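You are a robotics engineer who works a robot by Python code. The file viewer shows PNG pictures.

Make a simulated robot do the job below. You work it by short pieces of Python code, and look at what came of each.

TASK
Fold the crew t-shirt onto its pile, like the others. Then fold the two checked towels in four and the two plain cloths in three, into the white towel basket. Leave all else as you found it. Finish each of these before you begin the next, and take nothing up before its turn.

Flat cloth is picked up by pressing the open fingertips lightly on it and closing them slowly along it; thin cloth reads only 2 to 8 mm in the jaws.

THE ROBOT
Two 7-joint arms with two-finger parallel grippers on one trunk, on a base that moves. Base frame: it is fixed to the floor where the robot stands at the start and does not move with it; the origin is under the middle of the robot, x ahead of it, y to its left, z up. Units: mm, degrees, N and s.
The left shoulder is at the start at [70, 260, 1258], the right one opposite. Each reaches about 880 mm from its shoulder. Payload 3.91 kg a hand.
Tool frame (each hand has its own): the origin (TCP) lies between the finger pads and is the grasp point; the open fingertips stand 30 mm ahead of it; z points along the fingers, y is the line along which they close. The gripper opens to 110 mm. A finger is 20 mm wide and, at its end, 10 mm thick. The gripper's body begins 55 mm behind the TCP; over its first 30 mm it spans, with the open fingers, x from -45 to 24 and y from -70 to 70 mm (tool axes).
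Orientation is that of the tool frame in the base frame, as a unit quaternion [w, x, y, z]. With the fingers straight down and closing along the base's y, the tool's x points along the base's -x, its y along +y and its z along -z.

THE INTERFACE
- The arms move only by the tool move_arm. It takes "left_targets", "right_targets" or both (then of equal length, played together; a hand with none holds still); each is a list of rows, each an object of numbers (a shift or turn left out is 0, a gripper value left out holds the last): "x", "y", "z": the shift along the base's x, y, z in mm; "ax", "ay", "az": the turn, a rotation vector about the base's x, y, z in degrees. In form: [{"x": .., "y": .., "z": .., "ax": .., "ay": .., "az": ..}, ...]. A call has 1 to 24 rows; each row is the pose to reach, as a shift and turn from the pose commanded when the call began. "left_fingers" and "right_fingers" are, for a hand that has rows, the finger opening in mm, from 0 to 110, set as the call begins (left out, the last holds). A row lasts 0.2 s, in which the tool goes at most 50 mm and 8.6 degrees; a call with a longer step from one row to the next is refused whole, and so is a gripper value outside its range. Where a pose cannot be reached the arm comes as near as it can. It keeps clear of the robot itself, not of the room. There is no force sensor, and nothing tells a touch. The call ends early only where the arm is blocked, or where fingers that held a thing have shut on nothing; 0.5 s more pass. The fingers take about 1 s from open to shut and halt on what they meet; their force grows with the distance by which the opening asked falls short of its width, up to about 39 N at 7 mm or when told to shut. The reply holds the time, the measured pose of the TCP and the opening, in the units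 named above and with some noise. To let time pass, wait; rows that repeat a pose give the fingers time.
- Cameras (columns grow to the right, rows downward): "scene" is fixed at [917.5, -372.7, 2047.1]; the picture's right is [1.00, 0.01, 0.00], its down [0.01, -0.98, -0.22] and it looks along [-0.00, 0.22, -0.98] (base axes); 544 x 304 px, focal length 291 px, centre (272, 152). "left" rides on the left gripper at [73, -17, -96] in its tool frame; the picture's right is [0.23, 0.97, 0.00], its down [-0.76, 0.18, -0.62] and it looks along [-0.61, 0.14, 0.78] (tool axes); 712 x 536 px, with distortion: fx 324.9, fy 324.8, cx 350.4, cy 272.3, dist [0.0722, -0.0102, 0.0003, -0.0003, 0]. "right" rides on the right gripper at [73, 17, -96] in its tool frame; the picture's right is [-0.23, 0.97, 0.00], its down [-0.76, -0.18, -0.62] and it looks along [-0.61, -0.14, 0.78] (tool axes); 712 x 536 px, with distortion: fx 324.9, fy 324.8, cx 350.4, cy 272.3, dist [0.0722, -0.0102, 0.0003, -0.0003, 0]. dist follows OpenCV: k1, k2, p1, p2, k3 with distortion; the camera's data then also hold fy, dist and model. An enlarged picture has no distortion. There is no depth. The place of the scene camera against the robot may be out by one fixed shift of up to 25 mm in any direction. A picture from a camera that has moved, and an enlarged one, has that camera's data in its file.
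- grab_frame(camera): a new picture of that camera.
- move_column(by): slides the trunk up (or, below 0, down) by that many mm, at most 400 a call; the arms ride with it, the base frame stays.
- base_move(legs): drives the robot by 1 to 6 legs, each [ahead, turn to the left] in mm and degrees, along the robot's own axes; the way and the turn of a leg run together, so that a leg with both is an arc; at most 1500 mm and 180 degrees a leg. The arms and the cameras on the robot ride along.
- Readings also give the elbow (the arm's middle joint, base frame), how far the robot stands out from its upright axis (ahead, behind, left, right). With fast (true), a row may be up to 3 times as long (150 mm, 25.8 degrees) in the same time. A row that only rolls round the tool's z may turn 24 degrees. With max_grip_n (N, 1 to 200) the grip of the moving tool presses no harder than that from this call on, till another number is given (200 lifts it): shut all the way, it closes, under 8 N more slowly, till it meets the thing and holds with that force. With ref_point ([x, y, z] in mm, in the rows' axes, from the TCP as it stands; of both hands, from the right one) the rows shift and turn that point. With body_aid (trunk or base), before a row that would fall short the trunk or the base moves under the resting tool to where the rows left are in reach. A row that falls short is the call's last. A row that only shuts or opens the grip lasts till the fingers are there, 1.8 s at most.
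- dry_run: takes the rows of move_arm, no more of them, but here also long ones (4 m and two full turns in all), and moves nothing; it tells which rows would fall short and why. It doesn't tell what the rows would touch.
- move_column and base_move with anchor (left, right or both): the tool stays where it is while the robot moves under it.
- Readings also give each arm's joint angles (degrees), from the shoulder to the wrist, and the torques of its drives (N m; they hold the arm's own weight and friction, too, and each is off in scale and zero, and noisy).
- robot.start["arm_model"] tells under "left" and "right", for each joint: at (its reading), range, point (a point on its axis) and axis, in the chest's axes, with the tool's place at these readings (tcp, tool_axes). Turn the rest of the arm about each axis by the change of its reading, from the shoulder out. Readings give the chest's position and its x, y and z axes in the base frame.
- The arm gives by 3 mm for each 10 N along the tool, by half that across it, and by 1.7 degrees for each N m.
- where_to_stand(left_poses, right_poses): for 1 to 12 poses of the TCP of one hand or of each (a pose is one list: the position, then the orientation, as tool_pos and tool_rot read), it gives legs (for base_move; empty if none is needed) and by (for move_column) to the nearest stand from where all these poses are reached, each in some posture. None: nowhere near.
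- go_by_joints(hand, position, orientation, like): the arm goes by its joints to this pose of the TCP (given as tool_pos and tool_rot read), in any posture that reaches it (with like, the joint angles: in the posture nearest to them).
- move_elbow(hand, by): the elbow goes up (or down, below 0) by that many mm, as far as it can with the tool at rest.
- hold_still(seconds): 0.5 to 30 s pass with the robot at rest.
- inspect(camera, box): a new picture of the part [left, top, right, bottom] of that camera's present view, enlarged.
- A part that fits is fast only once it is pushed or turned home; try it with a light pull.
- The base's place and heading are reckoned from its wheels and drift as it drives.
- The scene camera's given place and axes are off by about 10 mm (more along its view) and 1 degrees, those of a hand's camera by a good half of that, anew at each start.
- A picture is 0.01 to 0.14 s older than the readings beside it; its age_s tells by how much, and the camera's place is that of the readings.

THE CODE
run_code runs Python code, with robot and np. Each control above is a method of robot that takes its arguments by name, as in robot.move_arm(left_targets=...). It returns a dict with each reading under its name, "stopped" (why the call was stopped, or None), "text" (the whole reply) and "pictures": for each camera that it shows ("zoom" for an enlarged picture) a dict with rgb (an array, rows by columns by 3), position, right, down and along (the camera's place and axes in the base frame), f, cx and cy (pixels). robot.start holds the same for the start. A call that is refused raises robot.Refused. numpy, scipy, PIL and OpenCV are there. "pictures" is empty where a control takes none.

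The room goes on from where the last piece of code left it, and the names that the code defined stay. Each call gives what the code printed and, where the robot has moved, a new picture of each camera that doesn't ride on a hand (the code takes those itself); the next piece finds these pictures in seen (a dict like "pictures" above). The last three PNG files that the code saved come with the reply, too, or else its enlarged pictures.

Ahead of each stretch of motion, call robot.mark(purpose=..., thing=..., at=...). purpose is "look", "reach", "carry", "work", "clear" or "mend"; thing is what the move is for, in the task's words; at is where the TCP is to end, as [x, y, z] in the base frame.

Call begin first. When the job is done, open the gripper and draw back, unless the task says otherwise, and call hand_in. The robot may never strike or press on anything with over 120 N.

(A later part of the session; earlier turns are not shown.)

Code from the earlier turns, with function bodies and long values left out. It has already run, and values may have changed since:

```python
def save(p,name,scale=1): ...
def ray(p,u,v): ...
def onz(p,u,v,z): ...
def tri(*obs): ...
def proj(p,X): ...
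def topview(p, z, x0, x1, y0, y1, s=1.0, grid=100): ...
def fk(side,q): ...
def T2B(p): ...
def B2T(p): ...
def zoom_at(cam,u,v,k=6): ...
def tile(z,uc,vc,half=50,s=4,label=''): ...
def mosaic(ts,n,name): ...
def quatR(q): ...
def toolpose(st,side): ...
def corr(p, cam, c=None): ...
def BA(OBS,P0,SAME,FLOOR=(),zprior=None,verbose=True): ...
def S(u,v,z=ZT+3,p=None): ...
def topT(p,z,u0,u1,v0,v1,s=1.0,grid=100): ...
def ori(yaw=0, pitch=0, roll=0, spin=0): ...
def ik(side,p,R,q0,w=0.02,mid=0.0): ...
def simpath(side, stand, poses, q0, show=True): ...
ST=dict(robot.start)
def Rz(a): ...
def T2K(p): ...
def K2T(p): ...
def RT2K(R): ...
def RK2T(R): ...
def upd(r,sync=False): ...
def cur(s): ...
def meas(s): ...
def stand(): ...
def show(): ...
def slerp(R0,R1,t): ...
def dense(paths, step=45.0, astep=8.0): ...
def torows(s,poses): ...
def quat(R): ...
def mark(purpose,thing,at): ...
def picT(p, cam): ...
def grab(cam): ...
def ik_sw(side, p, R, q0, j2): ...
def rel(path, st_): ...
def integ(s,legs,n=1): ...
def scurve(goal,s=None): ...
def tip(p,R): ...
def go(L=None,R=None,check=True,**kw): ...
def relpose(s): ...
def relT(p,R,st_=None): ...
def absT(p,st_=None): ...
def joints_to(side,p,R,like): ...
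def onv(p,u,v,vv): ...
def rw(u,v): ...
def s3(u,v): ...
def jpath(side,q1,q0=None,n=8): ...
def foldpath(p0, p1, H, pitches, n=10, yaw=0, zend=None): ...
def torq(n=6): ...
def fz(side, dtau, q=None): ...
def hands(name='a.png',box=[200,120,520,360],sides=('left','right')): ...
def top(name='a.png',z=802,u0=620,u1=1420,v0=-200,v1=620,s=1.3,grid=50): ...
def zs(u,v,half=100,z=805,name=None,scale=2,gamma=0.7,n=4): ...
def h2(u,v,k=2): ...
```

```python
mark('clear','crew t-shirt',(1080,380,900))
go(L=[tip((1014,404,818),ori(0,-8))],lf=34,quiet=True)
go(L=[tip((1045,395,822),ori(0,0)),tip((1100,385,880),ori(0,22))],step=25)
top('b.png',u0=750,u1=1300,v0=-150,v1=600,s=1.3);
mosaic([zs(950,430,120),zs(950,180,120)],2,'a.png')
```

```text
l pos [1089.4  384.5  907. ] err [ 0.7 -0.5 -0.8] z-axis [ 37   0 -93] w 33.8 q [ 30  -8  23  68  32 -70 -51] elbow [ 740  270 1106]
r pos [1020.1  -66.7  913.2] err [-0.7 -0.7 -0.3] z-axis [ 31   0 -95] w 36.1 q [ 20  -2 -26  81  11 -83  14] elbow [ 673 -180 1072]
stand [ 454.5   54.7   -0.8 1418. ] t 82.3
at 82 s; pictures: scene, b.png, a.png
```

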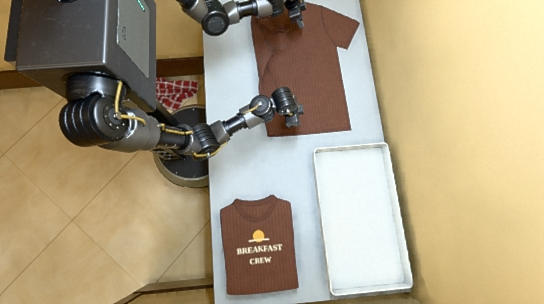

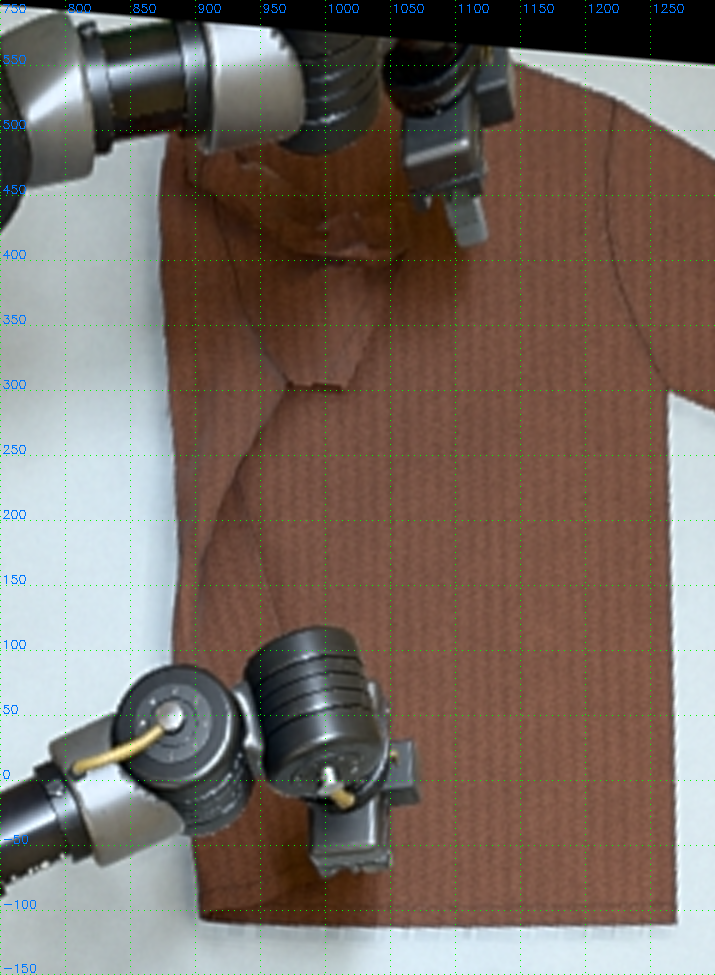

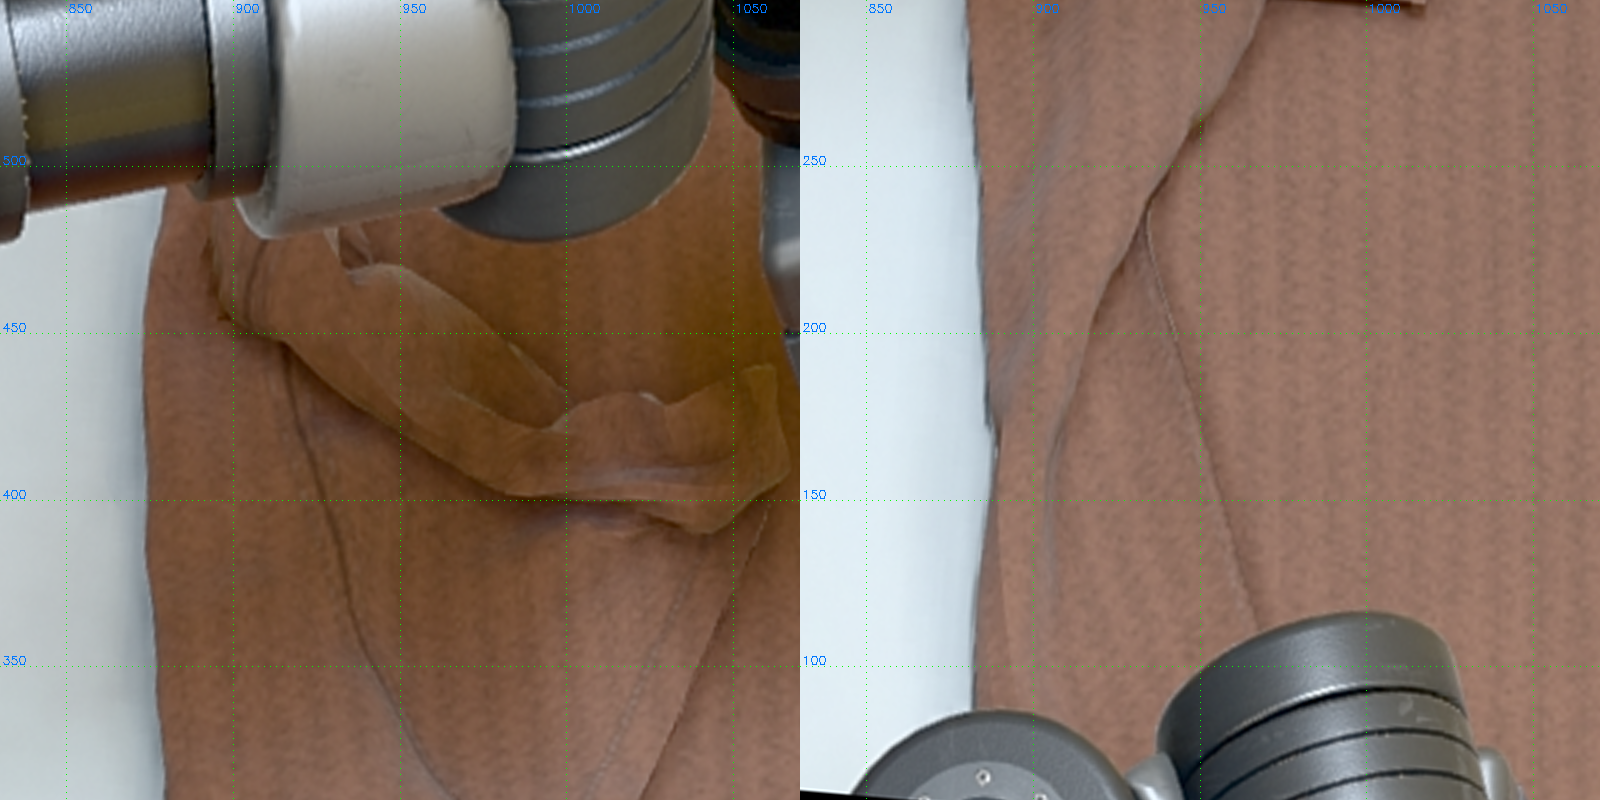

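```python
def toolcam(p,cam,side):
    q=corr(p,cam);tp,tR=toolpose(ST,side)
    q['position']=tR.T@(q['position']-tp)
    for k in ('right','down','along'): q[k]=tR.T@q[k]
    return q
Rn=toolcam(grab('right'),'right','right')
for uv in ((78,388),(625,303),(0,497),(711,420)):
    o,d=ray(Rn,*uv);print(uv,o+d*(24-o[0])/d[0])
for st_ in ((600,55,-0.8,1280),(600,55,-0.8,1320)):
    simpath('left',st_,[tip((1245,385,880),ori(0,22)),tip((1362,400,850),ori(0,30)),tip((1362,400,802),ori(0,28)),tip((1255,400,920),ori(0,32))],ST['left_joint angles'])
    simpath('right',st_,[tip((1175,-66,885),ori(0,18)),tip((1250,-88,840),ori(0,5,spin=90)),tip((1250,-88,802),ori(0,0,spin=90)),tip((1232,-88,850),ori(0,15,spin=90))],ST['right_joint angles'])
st_=(470,55,-0.8,1280)
simpath('left',st_,[tip((1125,400,920),ori(0,32)),tip((1050,400,880),ori(0,42)),tip((975,400,825),ori(0,52))],[40,0,10,70,20,-80,-30])
simpath('right',st_,[tip((1102,-88,850),ori(0,15,spin=90)),tip((1085,-88,825),ori(0,52,spin=90))],[30,0,-15,70,5,-90,100])
```

```text
(78, 388) [ 24.  -51.  -55.3]
(625, 303) [ 24.   52.4 -56. ]
(0, 497) [ 24.  -50.3 -74. ]
(711, 420) [ 24.   49.5 -74.9]
l [1233.8  385.   907.8] q [ 30   5   0  88  36 -98 -35] err 0 0 elbow [889 342 969]
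l [1347.  400.  876.] q [ 44  -2  19  57  17 -69 -34] err 0 0 elbow [ 957  310 1028]
l [1347.9  400.   828.5] q [ 45  -1  21  46  15 -61 -32] err 0 0 elbow [ 963  317 1035]
l [1239.1  400.   945.4] q [ 28   1  11  97  17 -93 -28] err 0 0 elbow [878 321 960]
r [1165.7  -66.   913.5] q [  26   -1  -26   98   10 -107   16] err 0 0 elbow [ 859 -188  953]
r [1247.4  -88.   869.9] q [ 42  -8  -2  61 -31 -99 -53] err 0 0 elbow [ 939 -157 1020]
r [1250.  -88.  832.] q [ 45  -7  -5  47 -28 -93 -55] err 0 0 elbow [ 955 -163 1038]
r [1224.2  -88.   879. ] q [ 32  -6  -6  79 -31 -98 -52] err 0 0 elbow [ 894 -164  979]
l [1233.8  385.   907.8] q [ 29   1   4  83  40 -90 -43] err 0 0 elbow [ 884  319 1004]
l [1347.  400.  876.] q [ 45  -2  23  50  17 -61 -37] err 0 0 elbow [ 959  307 1070]
l [1347.9  400.   828.5] q [ 48   0  25  34  14 -51 -34] err 0 0 elbow [ 972  324 1086]
l [1239.1  400.   945.4] q [ 26  -2  14  93  18 -87 -32] err 0 0 elbow [867 305 994]
r [1165.7  -66.   913.5] q [  24   -1  -27   94   11 -100   15] err 0 0 elbow [ 844 -188  985]
r [1247.4  -88.   869.9] q [ 42  -6  -6  54 -33 -91 -50] err 0 0 elbow [ 940 -169 1060]
r [1250.  -88.  832.] q [ 47  -6  -9  37 -27 -83 -54] err 0 0 elbow [ 963 -168 1086]
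r [1224.2  -88.   879. ] q [ 32  -4 -10  74 -30 -91 -50] err 0 0 elbow [ 890 -179 1015]
l [1109.1  400.   945.4] q [ 28   1  10  97  21 -93 -30] err 0 0 elbow [749 323 961]
l [1029.9  400.   902.3] q [ 18 -18  33 112  10 -82 -47] err 0 0 elbow [680 210 942]
l [951.4 400.  843.5] q [ -2 -12  40 115 -47 -55   8] err 0 0 elbow [553 256 905]
r [1094.2  -88.   879. ] q [ 49 -22  24  58  83 -66 171] err 56 10 elbow [ 826  -80 1070]
r [1061.4  -88.   843.5] q [ 21 -22   0 106  83 -76 171] err 84 17 elbow [692 -67 963]
at 82 s; pictures: none, as the robot has not moved
```

```python
mark('reach','crew t-shirt',(1348,400,850))
upd(robot.base_move(legs=[[145,0.8]]),True);show()
upd(robot.move_column(by=-115,anchor='both'),True);show()
go(L=[tip((1358,398,835),ori(0,28))],R=[tip((1248,-90,835),ori(0,0,spin=90))],lf=42,rf=36,step=30)
top('b.png',u0=800,u1=1420,v0=-150,v1=600,s=1.3);hands('a.png',box=None)
```

```text
l pos [1227.   390.4  909.2] err [0. 0. 0.] z-axis [ 37   0 -93] w 33.8 q [ 30  -8  22  68  32 -70 -51] elbow [ 882  271 1106]
r pos [1162.9  -61.8  914.9] err [0. 0. 0.] z-axis [ 31   0 -95] w 36.1 q [ 20  -2 -26  81  11 -83  14] elbow [ 820 -180 1072]
stand [ 596.7   49.7   -0.1 1418.1] t 83.8
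l pos [1229.6  390.2  908.1] err [0. 0. 0.] z-axis [ 37   0 -93] w 33.8 q [ 31   3   0  84  48 -93 -47] elbow [888 330 994]
r pos [1165.4  -62.1  913.5] err [0. 0. 0.] z-axis [ 31   0 -95] w 36.1 q [  25   -1  -28   96   12 -103   15] elbow [ 851 -190  973]
stand [ 596.7   49.7   -0.1 1303.8] t 86.2
Traceback (most recent call last):
  File "code52", line 4, in <module>
    go(L=[tip((1358,398,835),ori(0,28))],R=[tip((1248,-90,835),ori(0,0,spin=90))],lf=42,rf=36,step=30)
    ~~^^^^^^^^^^^^^^^^^^^^^^^^^^^^^^^^^^^^^^^^^^^^^^^^^^^^^^^^^^^^^^^^^^^^^^^^^^^^^^^^^^^^^^^^^^^^^^^^
  File "code20", line 10, in go
    if 'fall short' in r['text']: raise RuntimeError('dry run: '+r['text'])
                                  ^^^^^^^^^^^^^^^^^^^^^^^^^^^^^^^^^^^^^^^^^
RuntimeError: dry run: right hand would fall short: row 5 (row 5: the arm would meet the robot's body; short by 7.0 mm and 6.0 degrees; another posture of the arm reaches the last pose; with body_aid the robot looks for a place from which the rows are in reach)
at 86 s; pictures: scene
```

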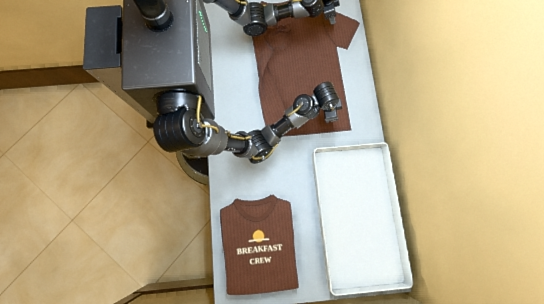

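```python
go(L=[tip((1315,396,860),ori(0,26)),tip((1358,398,835),ori(0,28))],R=[tip((1230,-82,862),ori(0,18,spin=65)),tip((1248,-90,835),ori(0,0,spin=90))],lf=42,rf=36,step=30)
top('b.png',u0=800,u1=1420,v0=-150,v1=600,s=1.3);hands('a.png',box=None)
L6=grab('left');R6=grab('right')
```

```text
l pos [1343.2  398.8  861.2] err [-0.7  0.8 -0.3] z-axis [ 47   0 -88] w 41.9 q [ 48  -4  26  46  24 -60 -45] elbow [ 968  299 1069]
r pos [1247.6  -90.4  864.8] err [-0.4 -0.4 -0.2] z-axis [   0    0 -100] w 36.1 q [ 44  -7  -4  50 -26 -96 -57] elbow [ 951 -162 1058]
stand [ 596.7   49.7   -0.1 1303.8] t 89.9
at 90 s; pictures: scene, b.png, a.png
```

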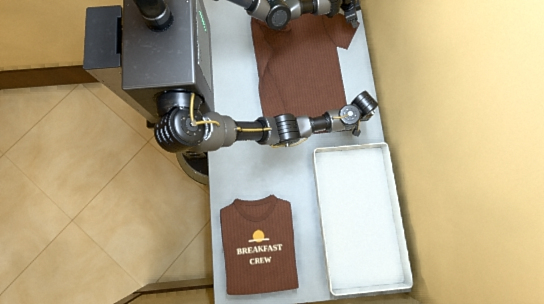

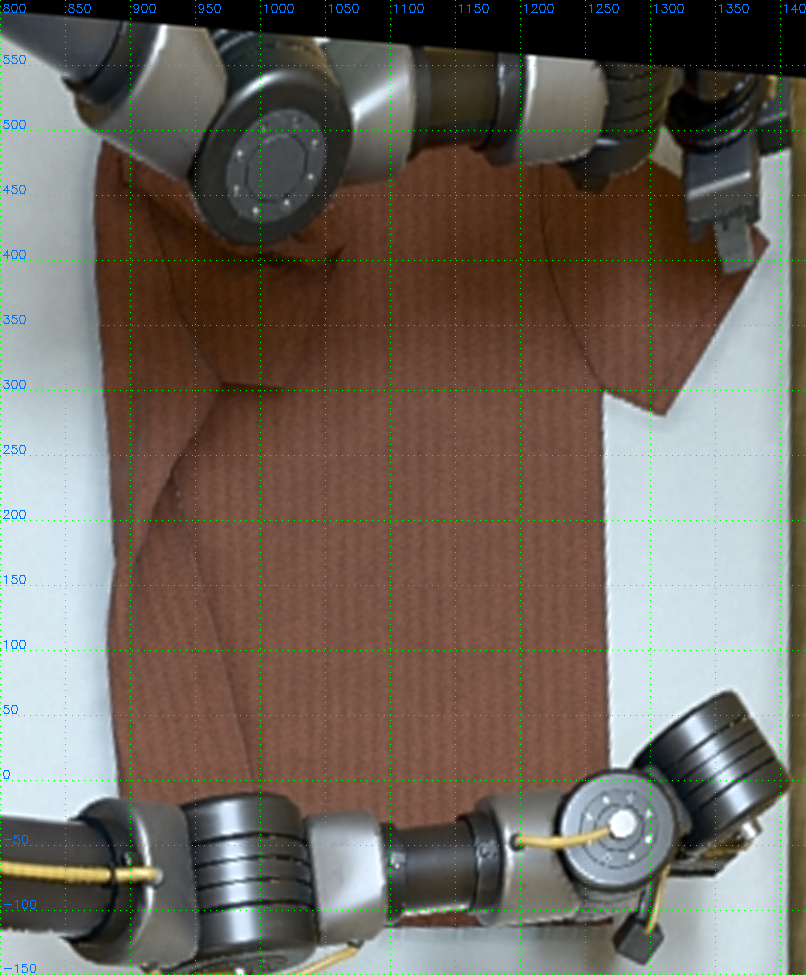

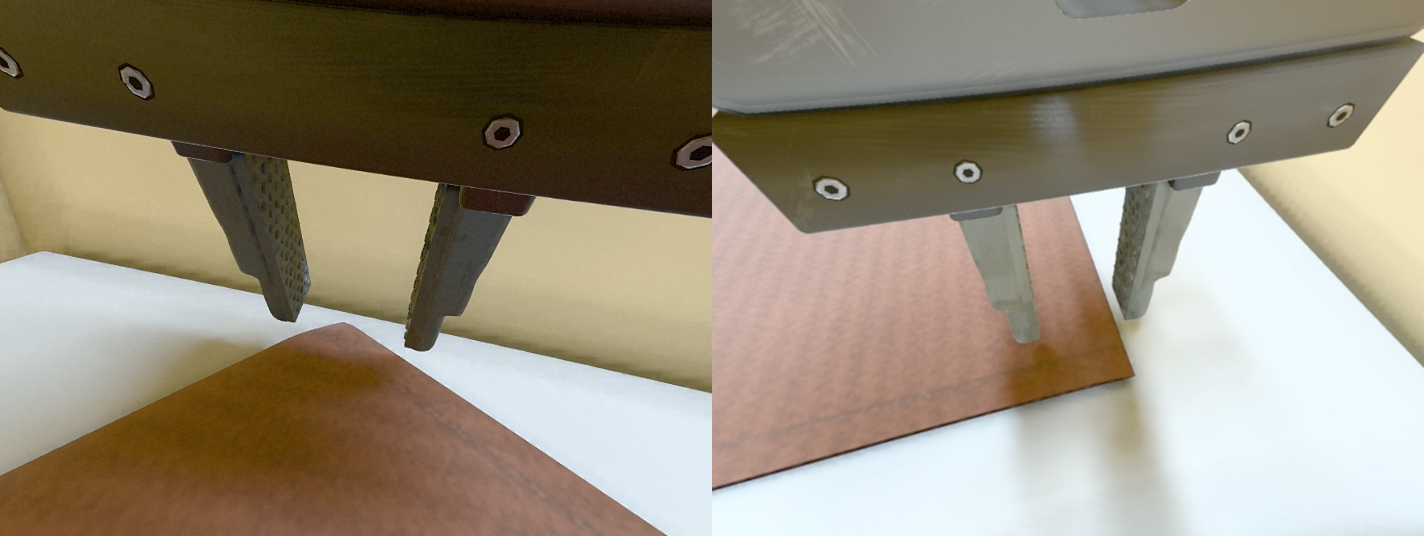

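```python
def r1(u,v): return 711-u,535-v
l6,r6=picT(L6,'left'),picT(R6,'right')
print('tip',onz(l6,*r1(347,322),802.5),'upper edge',onz(l6,*r1(150,407),802.5),'cuff',onz(l6,*r1(500,427),802.5))
print('hem',onz(r6,*r1(423,377),802.5),onz(r6,*r1(360,200),802.5),onz(r6,*r1(2,490),802.5))
```

```text
tip [1394.5  407.7  802.5] upper edge [1320.3  461.3  802.5] cuff [1348.7  336.1  802.5]
hem [1269.  -115.8  802.5] [1268.7   16.7  802.5] [1097.2 -116.4  802.5]
at 90 s; pictures: none, as the robot has not moved
```

```python
mark('work','crew t-shirt',(1353,394,831))
go(L=[tip((1367,394,812),ori(0,28)),tip((1367,394,804.2),ori(0,28))],R=[tip((1246,-100,810),ori(0,0,spin=90)),tip((1246,-100,799.6),ori(0,0,spin=90))],step=[25,6])
hands('a.png')
go(L=[tip((1360,393,804.2),ori(0,28))],R=[tip((1231,-100,799.6),ori(0,0,spin=90))],lf=0,rf=0,max_grip_n=6,step=1.2)
go(L=[cur('left')],R=[cur('right')],lf=0,rf=0,max_grip_n=30)
hands('b.png')
top('c.png',u0=800,u1=1420,v0=-150,v1=600,s=1.3);
```

```text
l pos [1352.6  394.6  832.9] err [-0.4  0.6  2.2] z-axis [ 47   0 -88] w 41.9 q [ 51  -2  28  33  20 -51 -41] elbow [ 979  313 1086]
r pos [1245.6 -100.4  832.2] err [-0.4 -0.4  2.6] z-axis [   0    0 -100] w 36.1 q [ 44  -5  -6  45 -25 -89 -58] elbow [ 951 -172 1056]
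stand [ 596.7   49.7   -0.1 1304. ] t 91.0
l pos [1346.2  393.8  832.9] err [0.3 0.8 2.2] z-axis [ 47   0 -88] w 4.4 q [ 49  -3  28  38  20 -53 -42] elbow [ 972  306 1074]
r pos [1231.  -100.1  832.4] err [-0.  -0.1  2.8] z-axis [   1    0 -100] w 5.3 q [ 40  -6  -5  52 -26 -93 -56] elbow [ 935 -171 1038]
stand [ 596.7   49.7   -0.1 1303.8] t 94.1
l pos [1346.1  393.7  832.9] err [0.2 0.7 2.2] z-axis [ 47   0 -88] w 3.2 q [ 49  -3  28  38  20 -53 -42] elbow [ 972  307 1075]
r pos [1230.7 -100.1  832.3] err [-0.3 -0.1  2.7] z-axis [   1    0 -100] w 3.9 q [ 40  -6  -5  52 -27 -93 -56] elbow [ 934 -172 1037]
stand [ 596.7   49.7   -0.1 1303.8] t 94.8
at 95 s; pictures: scene, a.png, b.png, c.png
```

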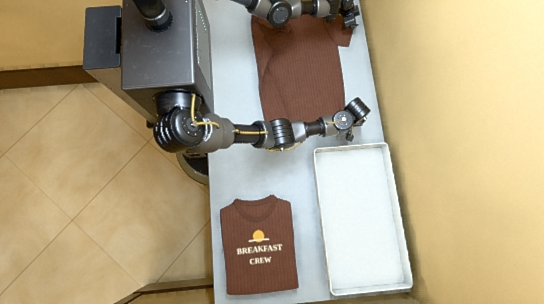

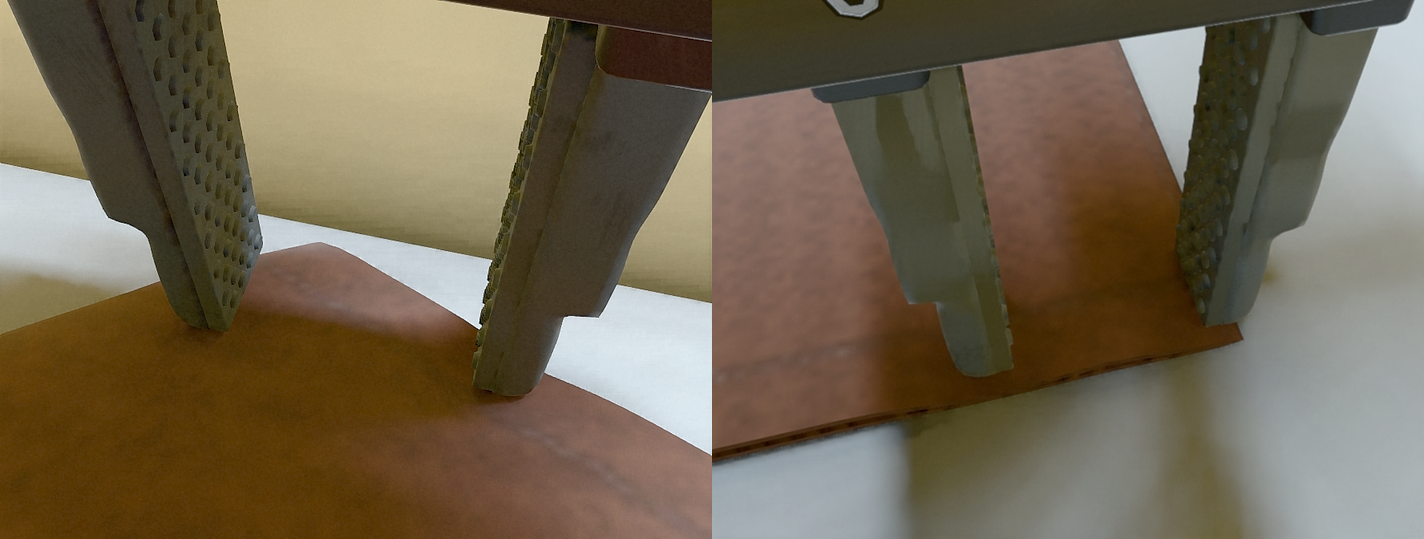

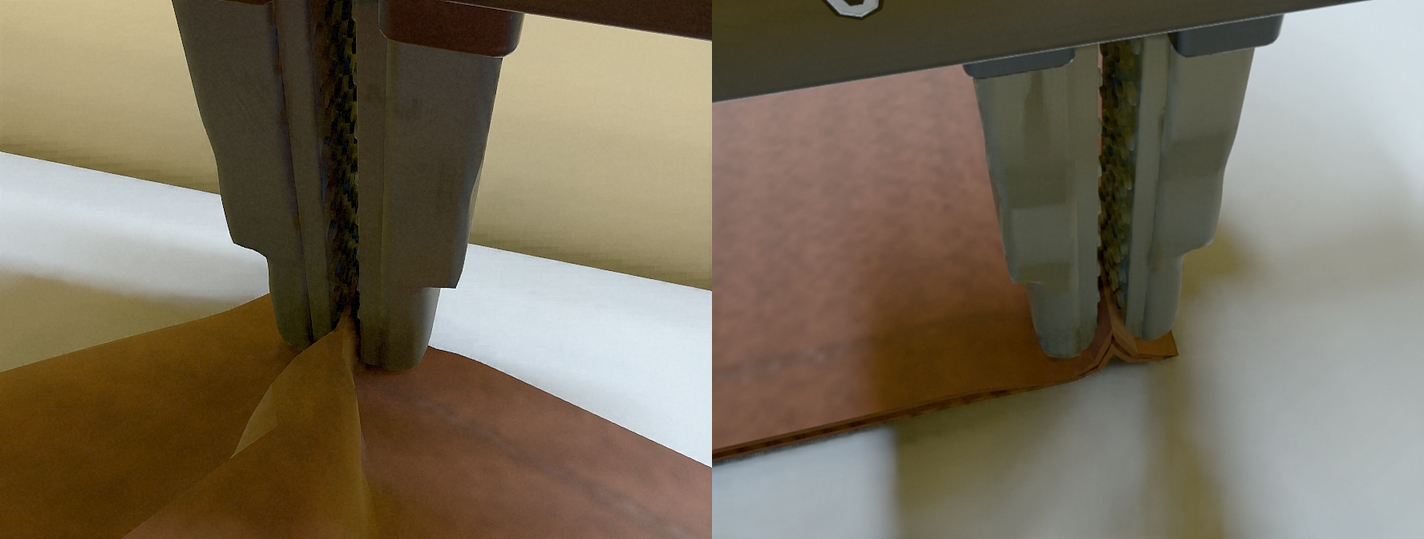

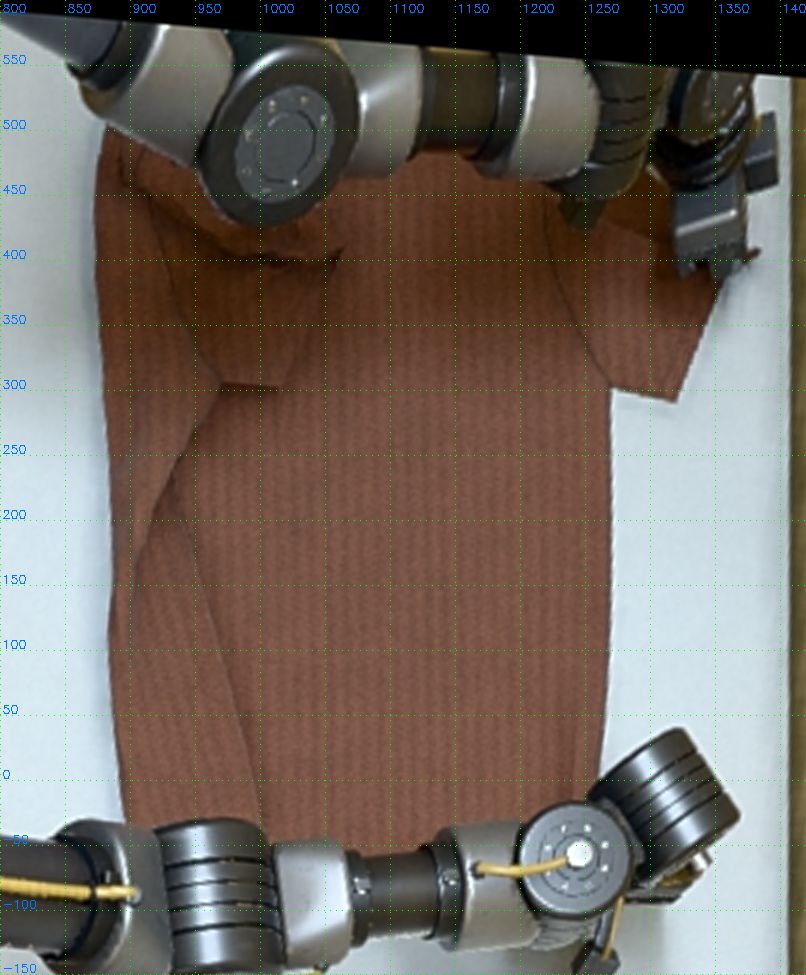

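```python
mark('work','crew t-shirt',(985,394,845))
go(L=[tip((1335,393,865),ori(0,30)),tip((1268,392,945),ori(0,32))],R=[tip((1218,-100,828),ori(0,8,spin=90)),tip((1185,-100,850),ori(0,18,spin=90))],step=25)
upd(robot.base_move(legs=[[-118,0]],anchor='right'),True);show()
top('c.png',u0=800,u1=1420,v0=-150,v1=600,s=1.3);hands('b.png',box=None)
pL=[tip((1080,392,890),ori(0,38)),tip((1005,394,828),ori(0,46))]
pR=[tip((1150,-100,838),ori(0,36,spin=90)),tip((1120,-100,818),ori(0,54,spin=90))]
go(L=pL,R=pR,step=22,dry=True)
simpath('left',stand(),pL,ST['left_joint angles']);simpath('right',stand(),pR,ST['right_joint angles'])
```

```text
l pos [1250.7  393.1  970.6] err [-1.4  1.1  0.2] z-axis [ 53   0 -85] w 3.0 q [ 32   2   3  91  45 -92 -48] elbow [ 897  323 1000]
r pos [1175.3  -98.6  877.8] err [-0.5  1.4 -0.7] z-axis [ 31   0 -95] w 3.9 q [ 23  -4  -8  91 -32 -97 -51] elbow [ 839 -178  967]
stand [ 596.7   49.7   -0.1 1303.2] t 97.4
l pos [1130.8  392.8  971.6] err [0. 0. 0.] z-axis [ 53   0 -85] w 3.0 q [ 32   2   3  91  45 -92 -48] elbow [ 777  323 1000]
r pos [1173.3 -100.3  878.5] err [0. 0. 0.] z-axis [ 31  -1 -95] w 3.9 q [ 43  -2 -14  57 -26 -81 -51] elbow [ 825 -192 1045]
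stand [ 479.8   53.1   -0.3 1303.2] t 100.5
10 rows; every row is in reach
l [1061.5  392.   913.6] q [ 20 -12  21 105  35 -82 -58] err 0 0 elbow [704 242 963]
l [983.4 394.  848.8] q [  6 -17  44 110 -39 -64  -8] err 0 0 elbow [609 219 940]
r [1132.4 -100.   862.3] q [ 29   9 -31  81 -12 -70 -47] err 0 0 elbow [ 753 -253  987]
r [1095.7 -100.   835.6] q [ 22  16 -51  87  25 -51 -59] err 0 0 elbow [ 703 -289  966]
at 101 s; pictures: scene, c.png, b.png
```

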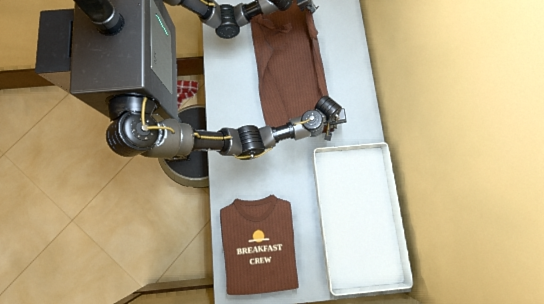

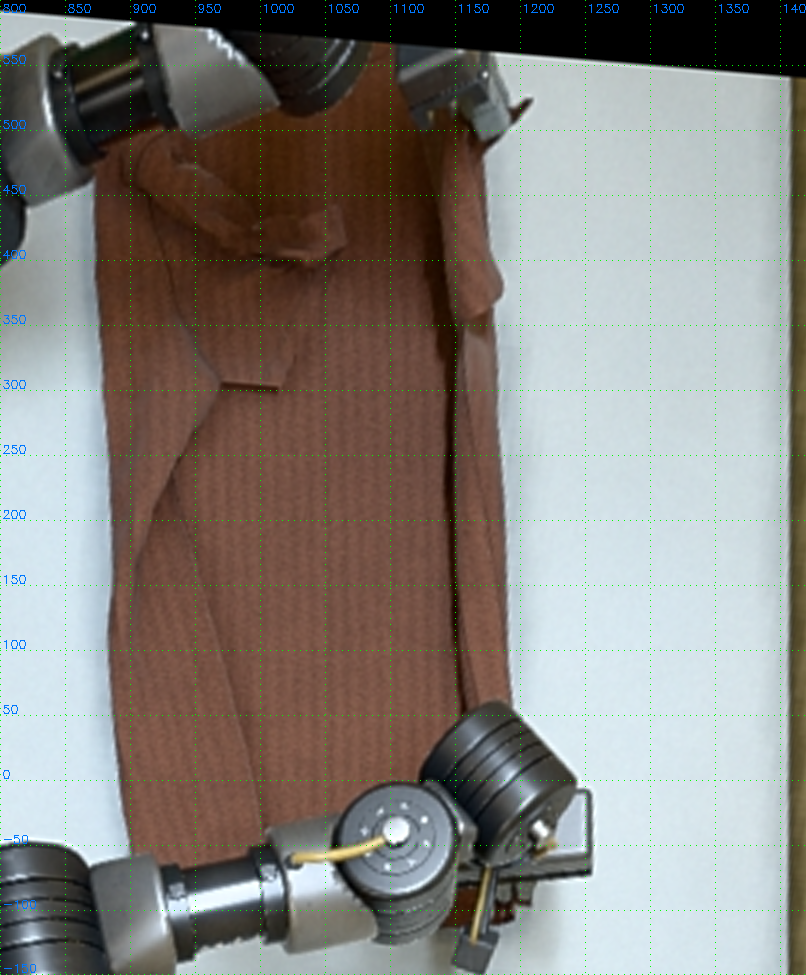

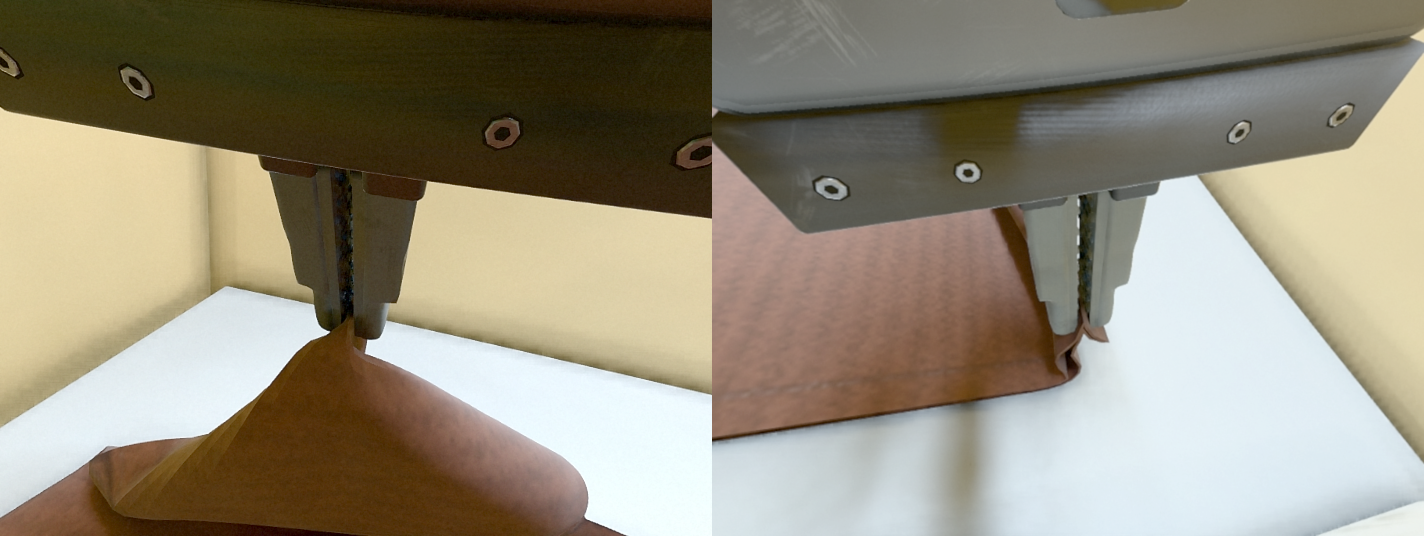

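```python
pL=[tip((1085,394,895),ori(0,38)),tip((1020,398,838),ori(0,44))]
pR=[tip((1150,-101,840),ori(0,36,spin=90)),tip((1122,-102,820),ori(0,52,spin=90))]
go(L=pL,R=pR,step=22)
top('c.png',u0=800,u1=1420,v0=-150,v1=600,s=1.3);hands('b.png',box=None)
```

```text
l pos [1000.   397.8  859.3] err [ 0.8 -0.2 -0.3] z-axis [ 69   0 -72] w 3.0 q [  3  -5  29 109 -37 -65   9] elbow [596 293 927]
r pos [1099.4 -101.6  837.8] err [ 1.1  0.4 -0.7] z-axis [ 79   0 -62] w 3.7 q [ 29  21 -60  87  19 -56 -44] elbow [ 734 -318  991]
stand [ 480.    53.    -0.3 1303.3] t 104.9
at 105 s; pictures: scene, c.png, b.png
```

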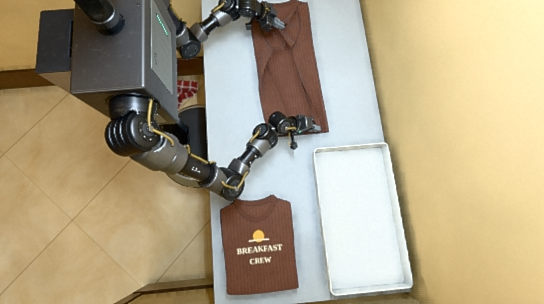

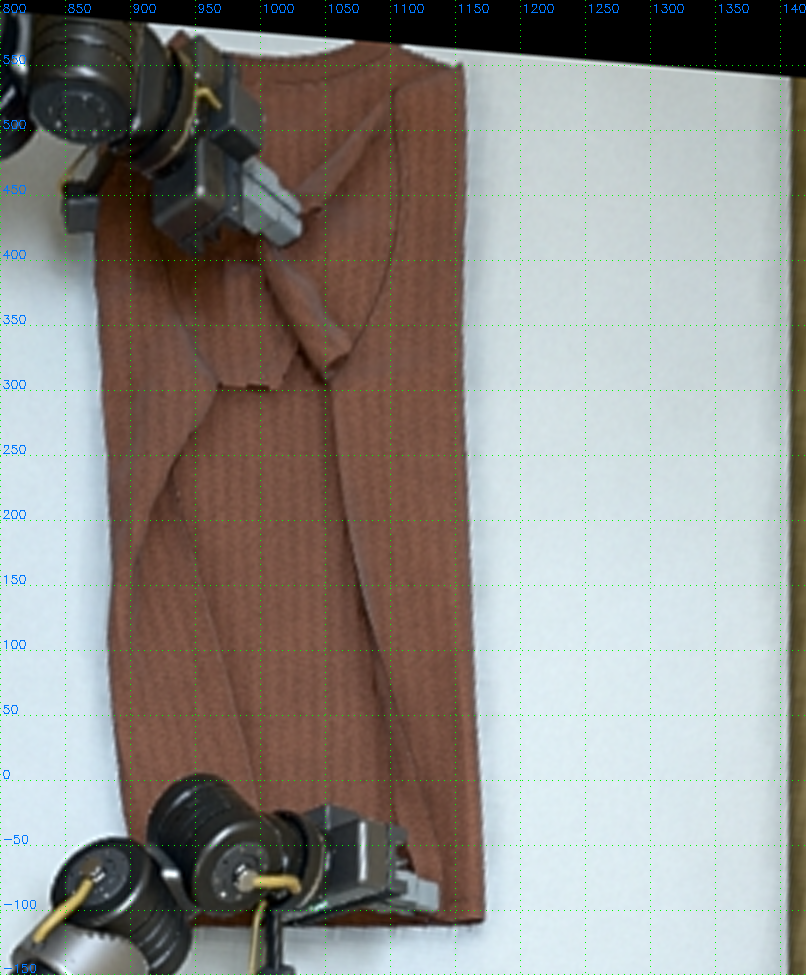

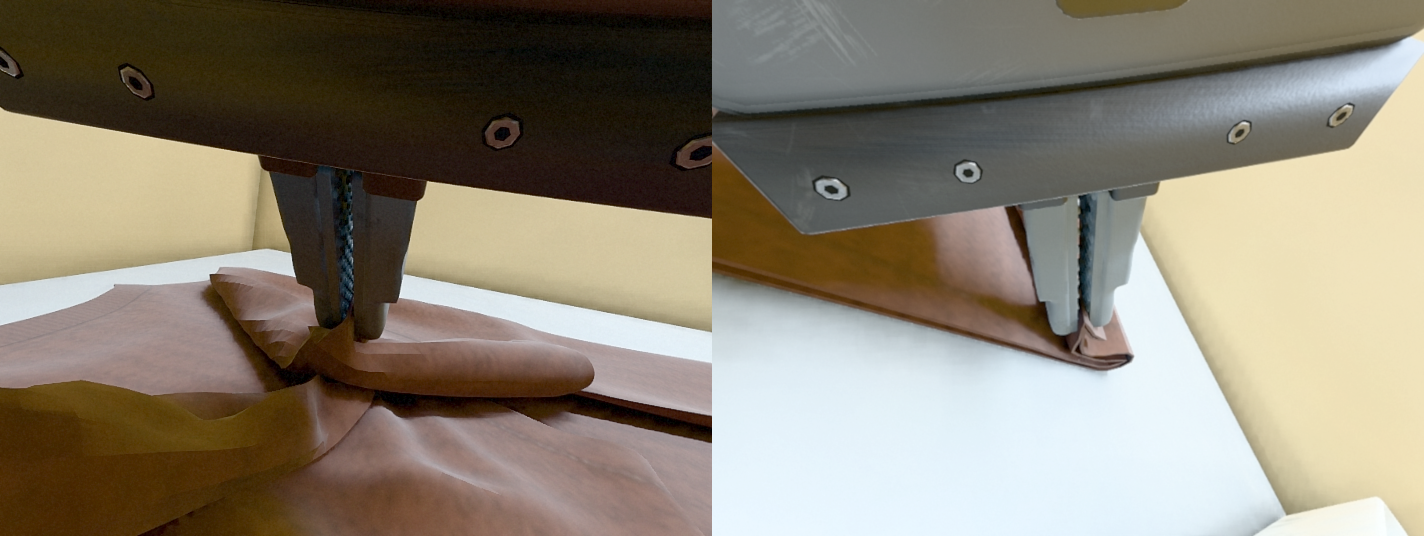

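```python
go(L=[tip((1008,399,830),ori(0,44))],R=[tip((1119,-102,819),ori(0,52,spin=90))],step=22,quiet=True)
mark('clear','crew t-shirt',(960,390,900))
go(L=[cur('left')],R=[cur('right')],lf=30,rf=22,quiet=True)
hands('a.png')
go(L=[tip((985,398,836),ori(0,42)),tip((975,380,885),ori(0,30))],R=[tip((1092,-102,824),ori(0,50,spin=90)),tip((1080,-110,870),ori(0,25,spin=90))],step=22)
top('c.png',u0=800,u1=1420,v0=-150,v1=600,s=1.3);hands('b.png',box=None)
```

```text
STOPPED: stopped in row 1 (left hand): the arm was blocked; the commanded pose is now the measured one
t: 110.1
left_tool_pos: [947.9, 481.6, 850.3]
left_tool_rot: [0.374, -0.043, 0.926, 0.016]
left_width: 30.1
left_joint angles: [11.8, 50.9, -42.1, 109.8, -12.2, -51.8, 71.7]
left_joint torques: [10.5, 7.51, 8.67, 5.98, 1.04, 0.6, -0.05]
left_elbow: [569.0, 641.0, 1059.0]
right_tool_pos: [1102.0, -4.9, 837.6]
right_tool_rot: [-0.324, 0.665, -0.605, 0.294]
right_width: 21.4
right_joint angles: [28.3, 20.9, -60.8, 87.1, 19.5, -56.1, -44.3]
right_joint torques: [17.24, 2.93, 4.66, 3.62, 0.58, 0.11, -0.04]
right_elbow: [761.0, -256.0, 991.0]
left joints allow a turn about the tool's z of: [270.0, -
l pos [988.  396.6 850.3] err [ 28.   16.6 -60.7] z-axis [ 69   0 -72] w 30.1 q [ 12  51 -42 110 -12 -52  72] elbow [ 626  591 1059]
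r pos [1095.6 -102.3  837.6] err [ 28.3   7.7 -59.6] z-axis [ 79   0 -62] w 21.4 q [ 28  21 -61  87  20 -56 -44] elbow [ 733 -320  991]
stand [ 479.9   53.    -0.3 1303.6] t 110.1
Traceback (most recent call last):
  File "code58", line 5, in <module>
    go(L=[tip((985,398,836),ori(0,42)),tip((975,380,885),ori(0,30))],R=[tip((1092,-102,824),ori(0,50,spin=90)),tip((1080,-110,870),ori(0,25,spin=90))],step=22)
    ~~^^^^^^^^^^^^^^^^^^^^^^^^^^^^^^^^^^^^^^^^^^^^^^^^^^^^^^^^^^^^^^^^^^^^^^^^^^^^^^^^^^^^^^^^^^^^^^^^^^^^^^^^^^^^^^^^^^^^^^^^^^^^^^^^^^^^^^^^^^^^^^^^^^^^^^^^^
  File "code20", line 11, in go
    return _go(L=L,R=R,**kw)
  File "code13", line 63, in go
    raise RuntimeError('move ended short')
RuntimeError: move ended short
at 110 s; pictures: scene, a.png
```

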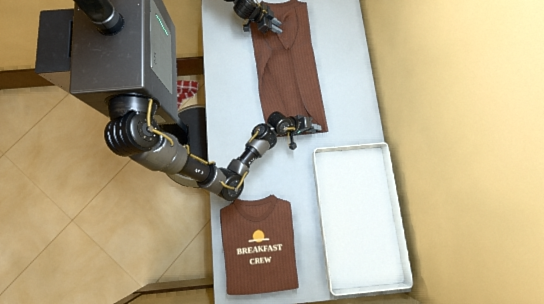

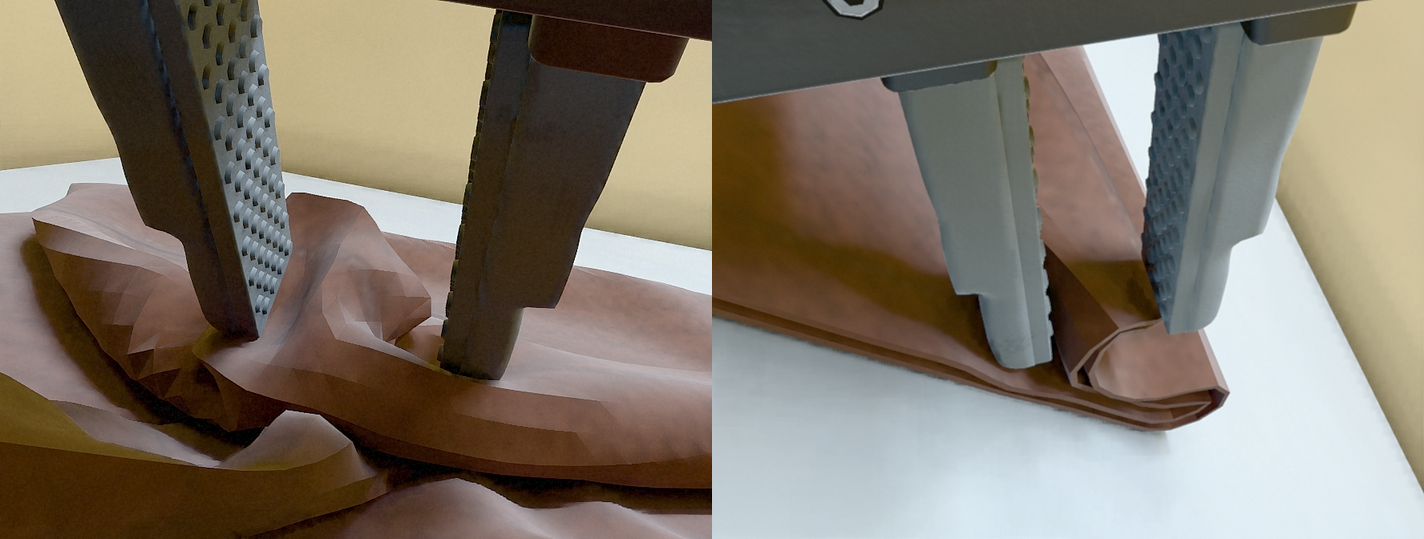

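```python
for p,Rr in (((975,330,950),ori(0,25)),((960,300,960),ori(0,22)),((950,300,980),ori(0,30))):
  for j2 in (12,):
    ql,e=ik_sw('left',*relT(p,Rr),[15,12,-15,110,20,-100,0],j2);print(p,np.round(ql),round(e,2));jpath('left',ql,n=6)
```

```text
(975, 330, 950) [  11.   12.  -13.  122.   27. -108.  -10.] 0.0
  tip [1010.  398.  828.] wrist [858. 399. 987.] elbow [ 627.  593. 1059.]
  tip [1038.  386.  864.] wrist [ 875.  369. 1011.] elbow [ 634.  564. 1031.]
  tip [1049.  381.  892.] wrist [ 888.  347. 1038.] elbow [ 640.  532. 1007.]
  tip [1047.  378.  911.] wrist [ 896.  333. 1064.] elbow [645. 498. 985.]
  tip [1034.  371.  920.] wrist [ 900.  327. 1088.] elbow [648. 461. 968.]
  tip [1013.  356.  922.] wrist [ 899.  326. 1108.] elbow [651. 423. 955.]
  tip [988. 330. 923.] wrist [ 895.  330. 1122.] elbow [653. 384. 945.]
(960, 300, 960) [  13.   12.  -17.  125.   21. -114.   -0.] 0.0
  tip [1010.  398.  828.] wrist [858. 399. 987.] elbow [ 627.  593. 1059.]
  tip [1033.  382.  861.] wrist [ 873.  364. 1011.] elbow [ 635.  564. 1031.]
  tip [1041.  371.  888.] wrist [ 884.  338. 1038.] elbow [ 642.  531. 1007.]
  tip [1037.  362.  907.] wrist [ 890.  319. 1065.] elbow [648. 497. 986.]
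  tip [1022.  349.  919.] wrist [ 893.  307. 1092.] elbow [653. 460. 969.]
  tip [1000.  329.  926.] wrist [ 893.  301. 1116.] elbow [658. 422. 956.]
  tip [971. 300. 932.] wrist [ 889.  300. 1136.] elbow [661. 382. 947.]
(950, 300, 980) [   9.   12.  -15.  132.   16. -109.    4.] 0.0
  tip [1010.  398.  828.] wrist [858. 399. 987.] elbow [ 627.  593. 1059.]
  tip [1028.  372.  862.] wrist [ 867.  361. 1012.] elbow [ 632.  564. 1030.]
  tip [1034.  355.  893.] wrist [ 873.  333. 1041.] elbow [ 636.  532. 1005.]
  tip [1030.  342.  918.] wrist [ 874.  313. 1070.] elbow [638. 497. 983.]
  tip [1015.  331.  935.] wrist [ 871.  302. 1099.] elbow [639. 460. 965.]
  tip [993. 318. 946.] wrist [ 865.  298. 1124.] elbow [639. 422. 951.]
  tip [965. 300. 954.] wrist [ 855.  300. 1145.] elbow [638. 383. 941.]
at 110 s; pictures: none, as the robot has not moved
```

```python
p,Rr=(985,310,925),ori(0,30)
ql,e=ik_sw('left',*relT(p,Rr),[15,12,-15,110,20,-100,0],10);print(np.round(ql),round(e,2))
assert ql[5]>-101
mark('clear','crew t-shirt',p)
joints_to('left',p,Rr,ql)
go(R=[tip((1092,-102,824),ori(0,50,spin=90)),tip((1075,-110,870),ori(0,25,spin=90))],step=22)
top('c.png',u0=800,u1=1420,v0=-150,v1=600,s=1.3);hands('b.png',box=None)
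```

```text
[  8.  10. -15. 120.  27. -97.  -9.] 0.0
l pos [984.9 309.8 925. ] err [0. 0. 0.] z-axis [ 50   0 -87] w 30.1 q [  8  10 -14 120  26 -97  -9] elbow [632 366 937]
r pos [1095.9 -102.1  837.7] err [0.2 0.2 0.1] z-axis [ 79   0 -62] w 21.4 q [ 28  21 -61  87  20 -56 -44] elbow [ 733 -320  992]
stand [ 480.    53.    -0.3 1304. ] t 112.5
l pos [985.4 309.7 924.8] err [ 0.5 -0.  -0.2] z-axis [ 50   0 -87] w 30.1 q [  8  10 -14 120  26 -97  -9] elbow [632 365 937]
r pos [1063.9 -109.   897.7] err [1.6 1.  0.5] z-axis [ 43   0 -91] w 21.6 q [ 21   0 -12  96 -23 -93 -55] elbow [ 711 -203  962]
stand [ 479.9   53.    -0.3 1304. ] t 115.0
at 115 s; pictures: scene, c.png, b.png
```

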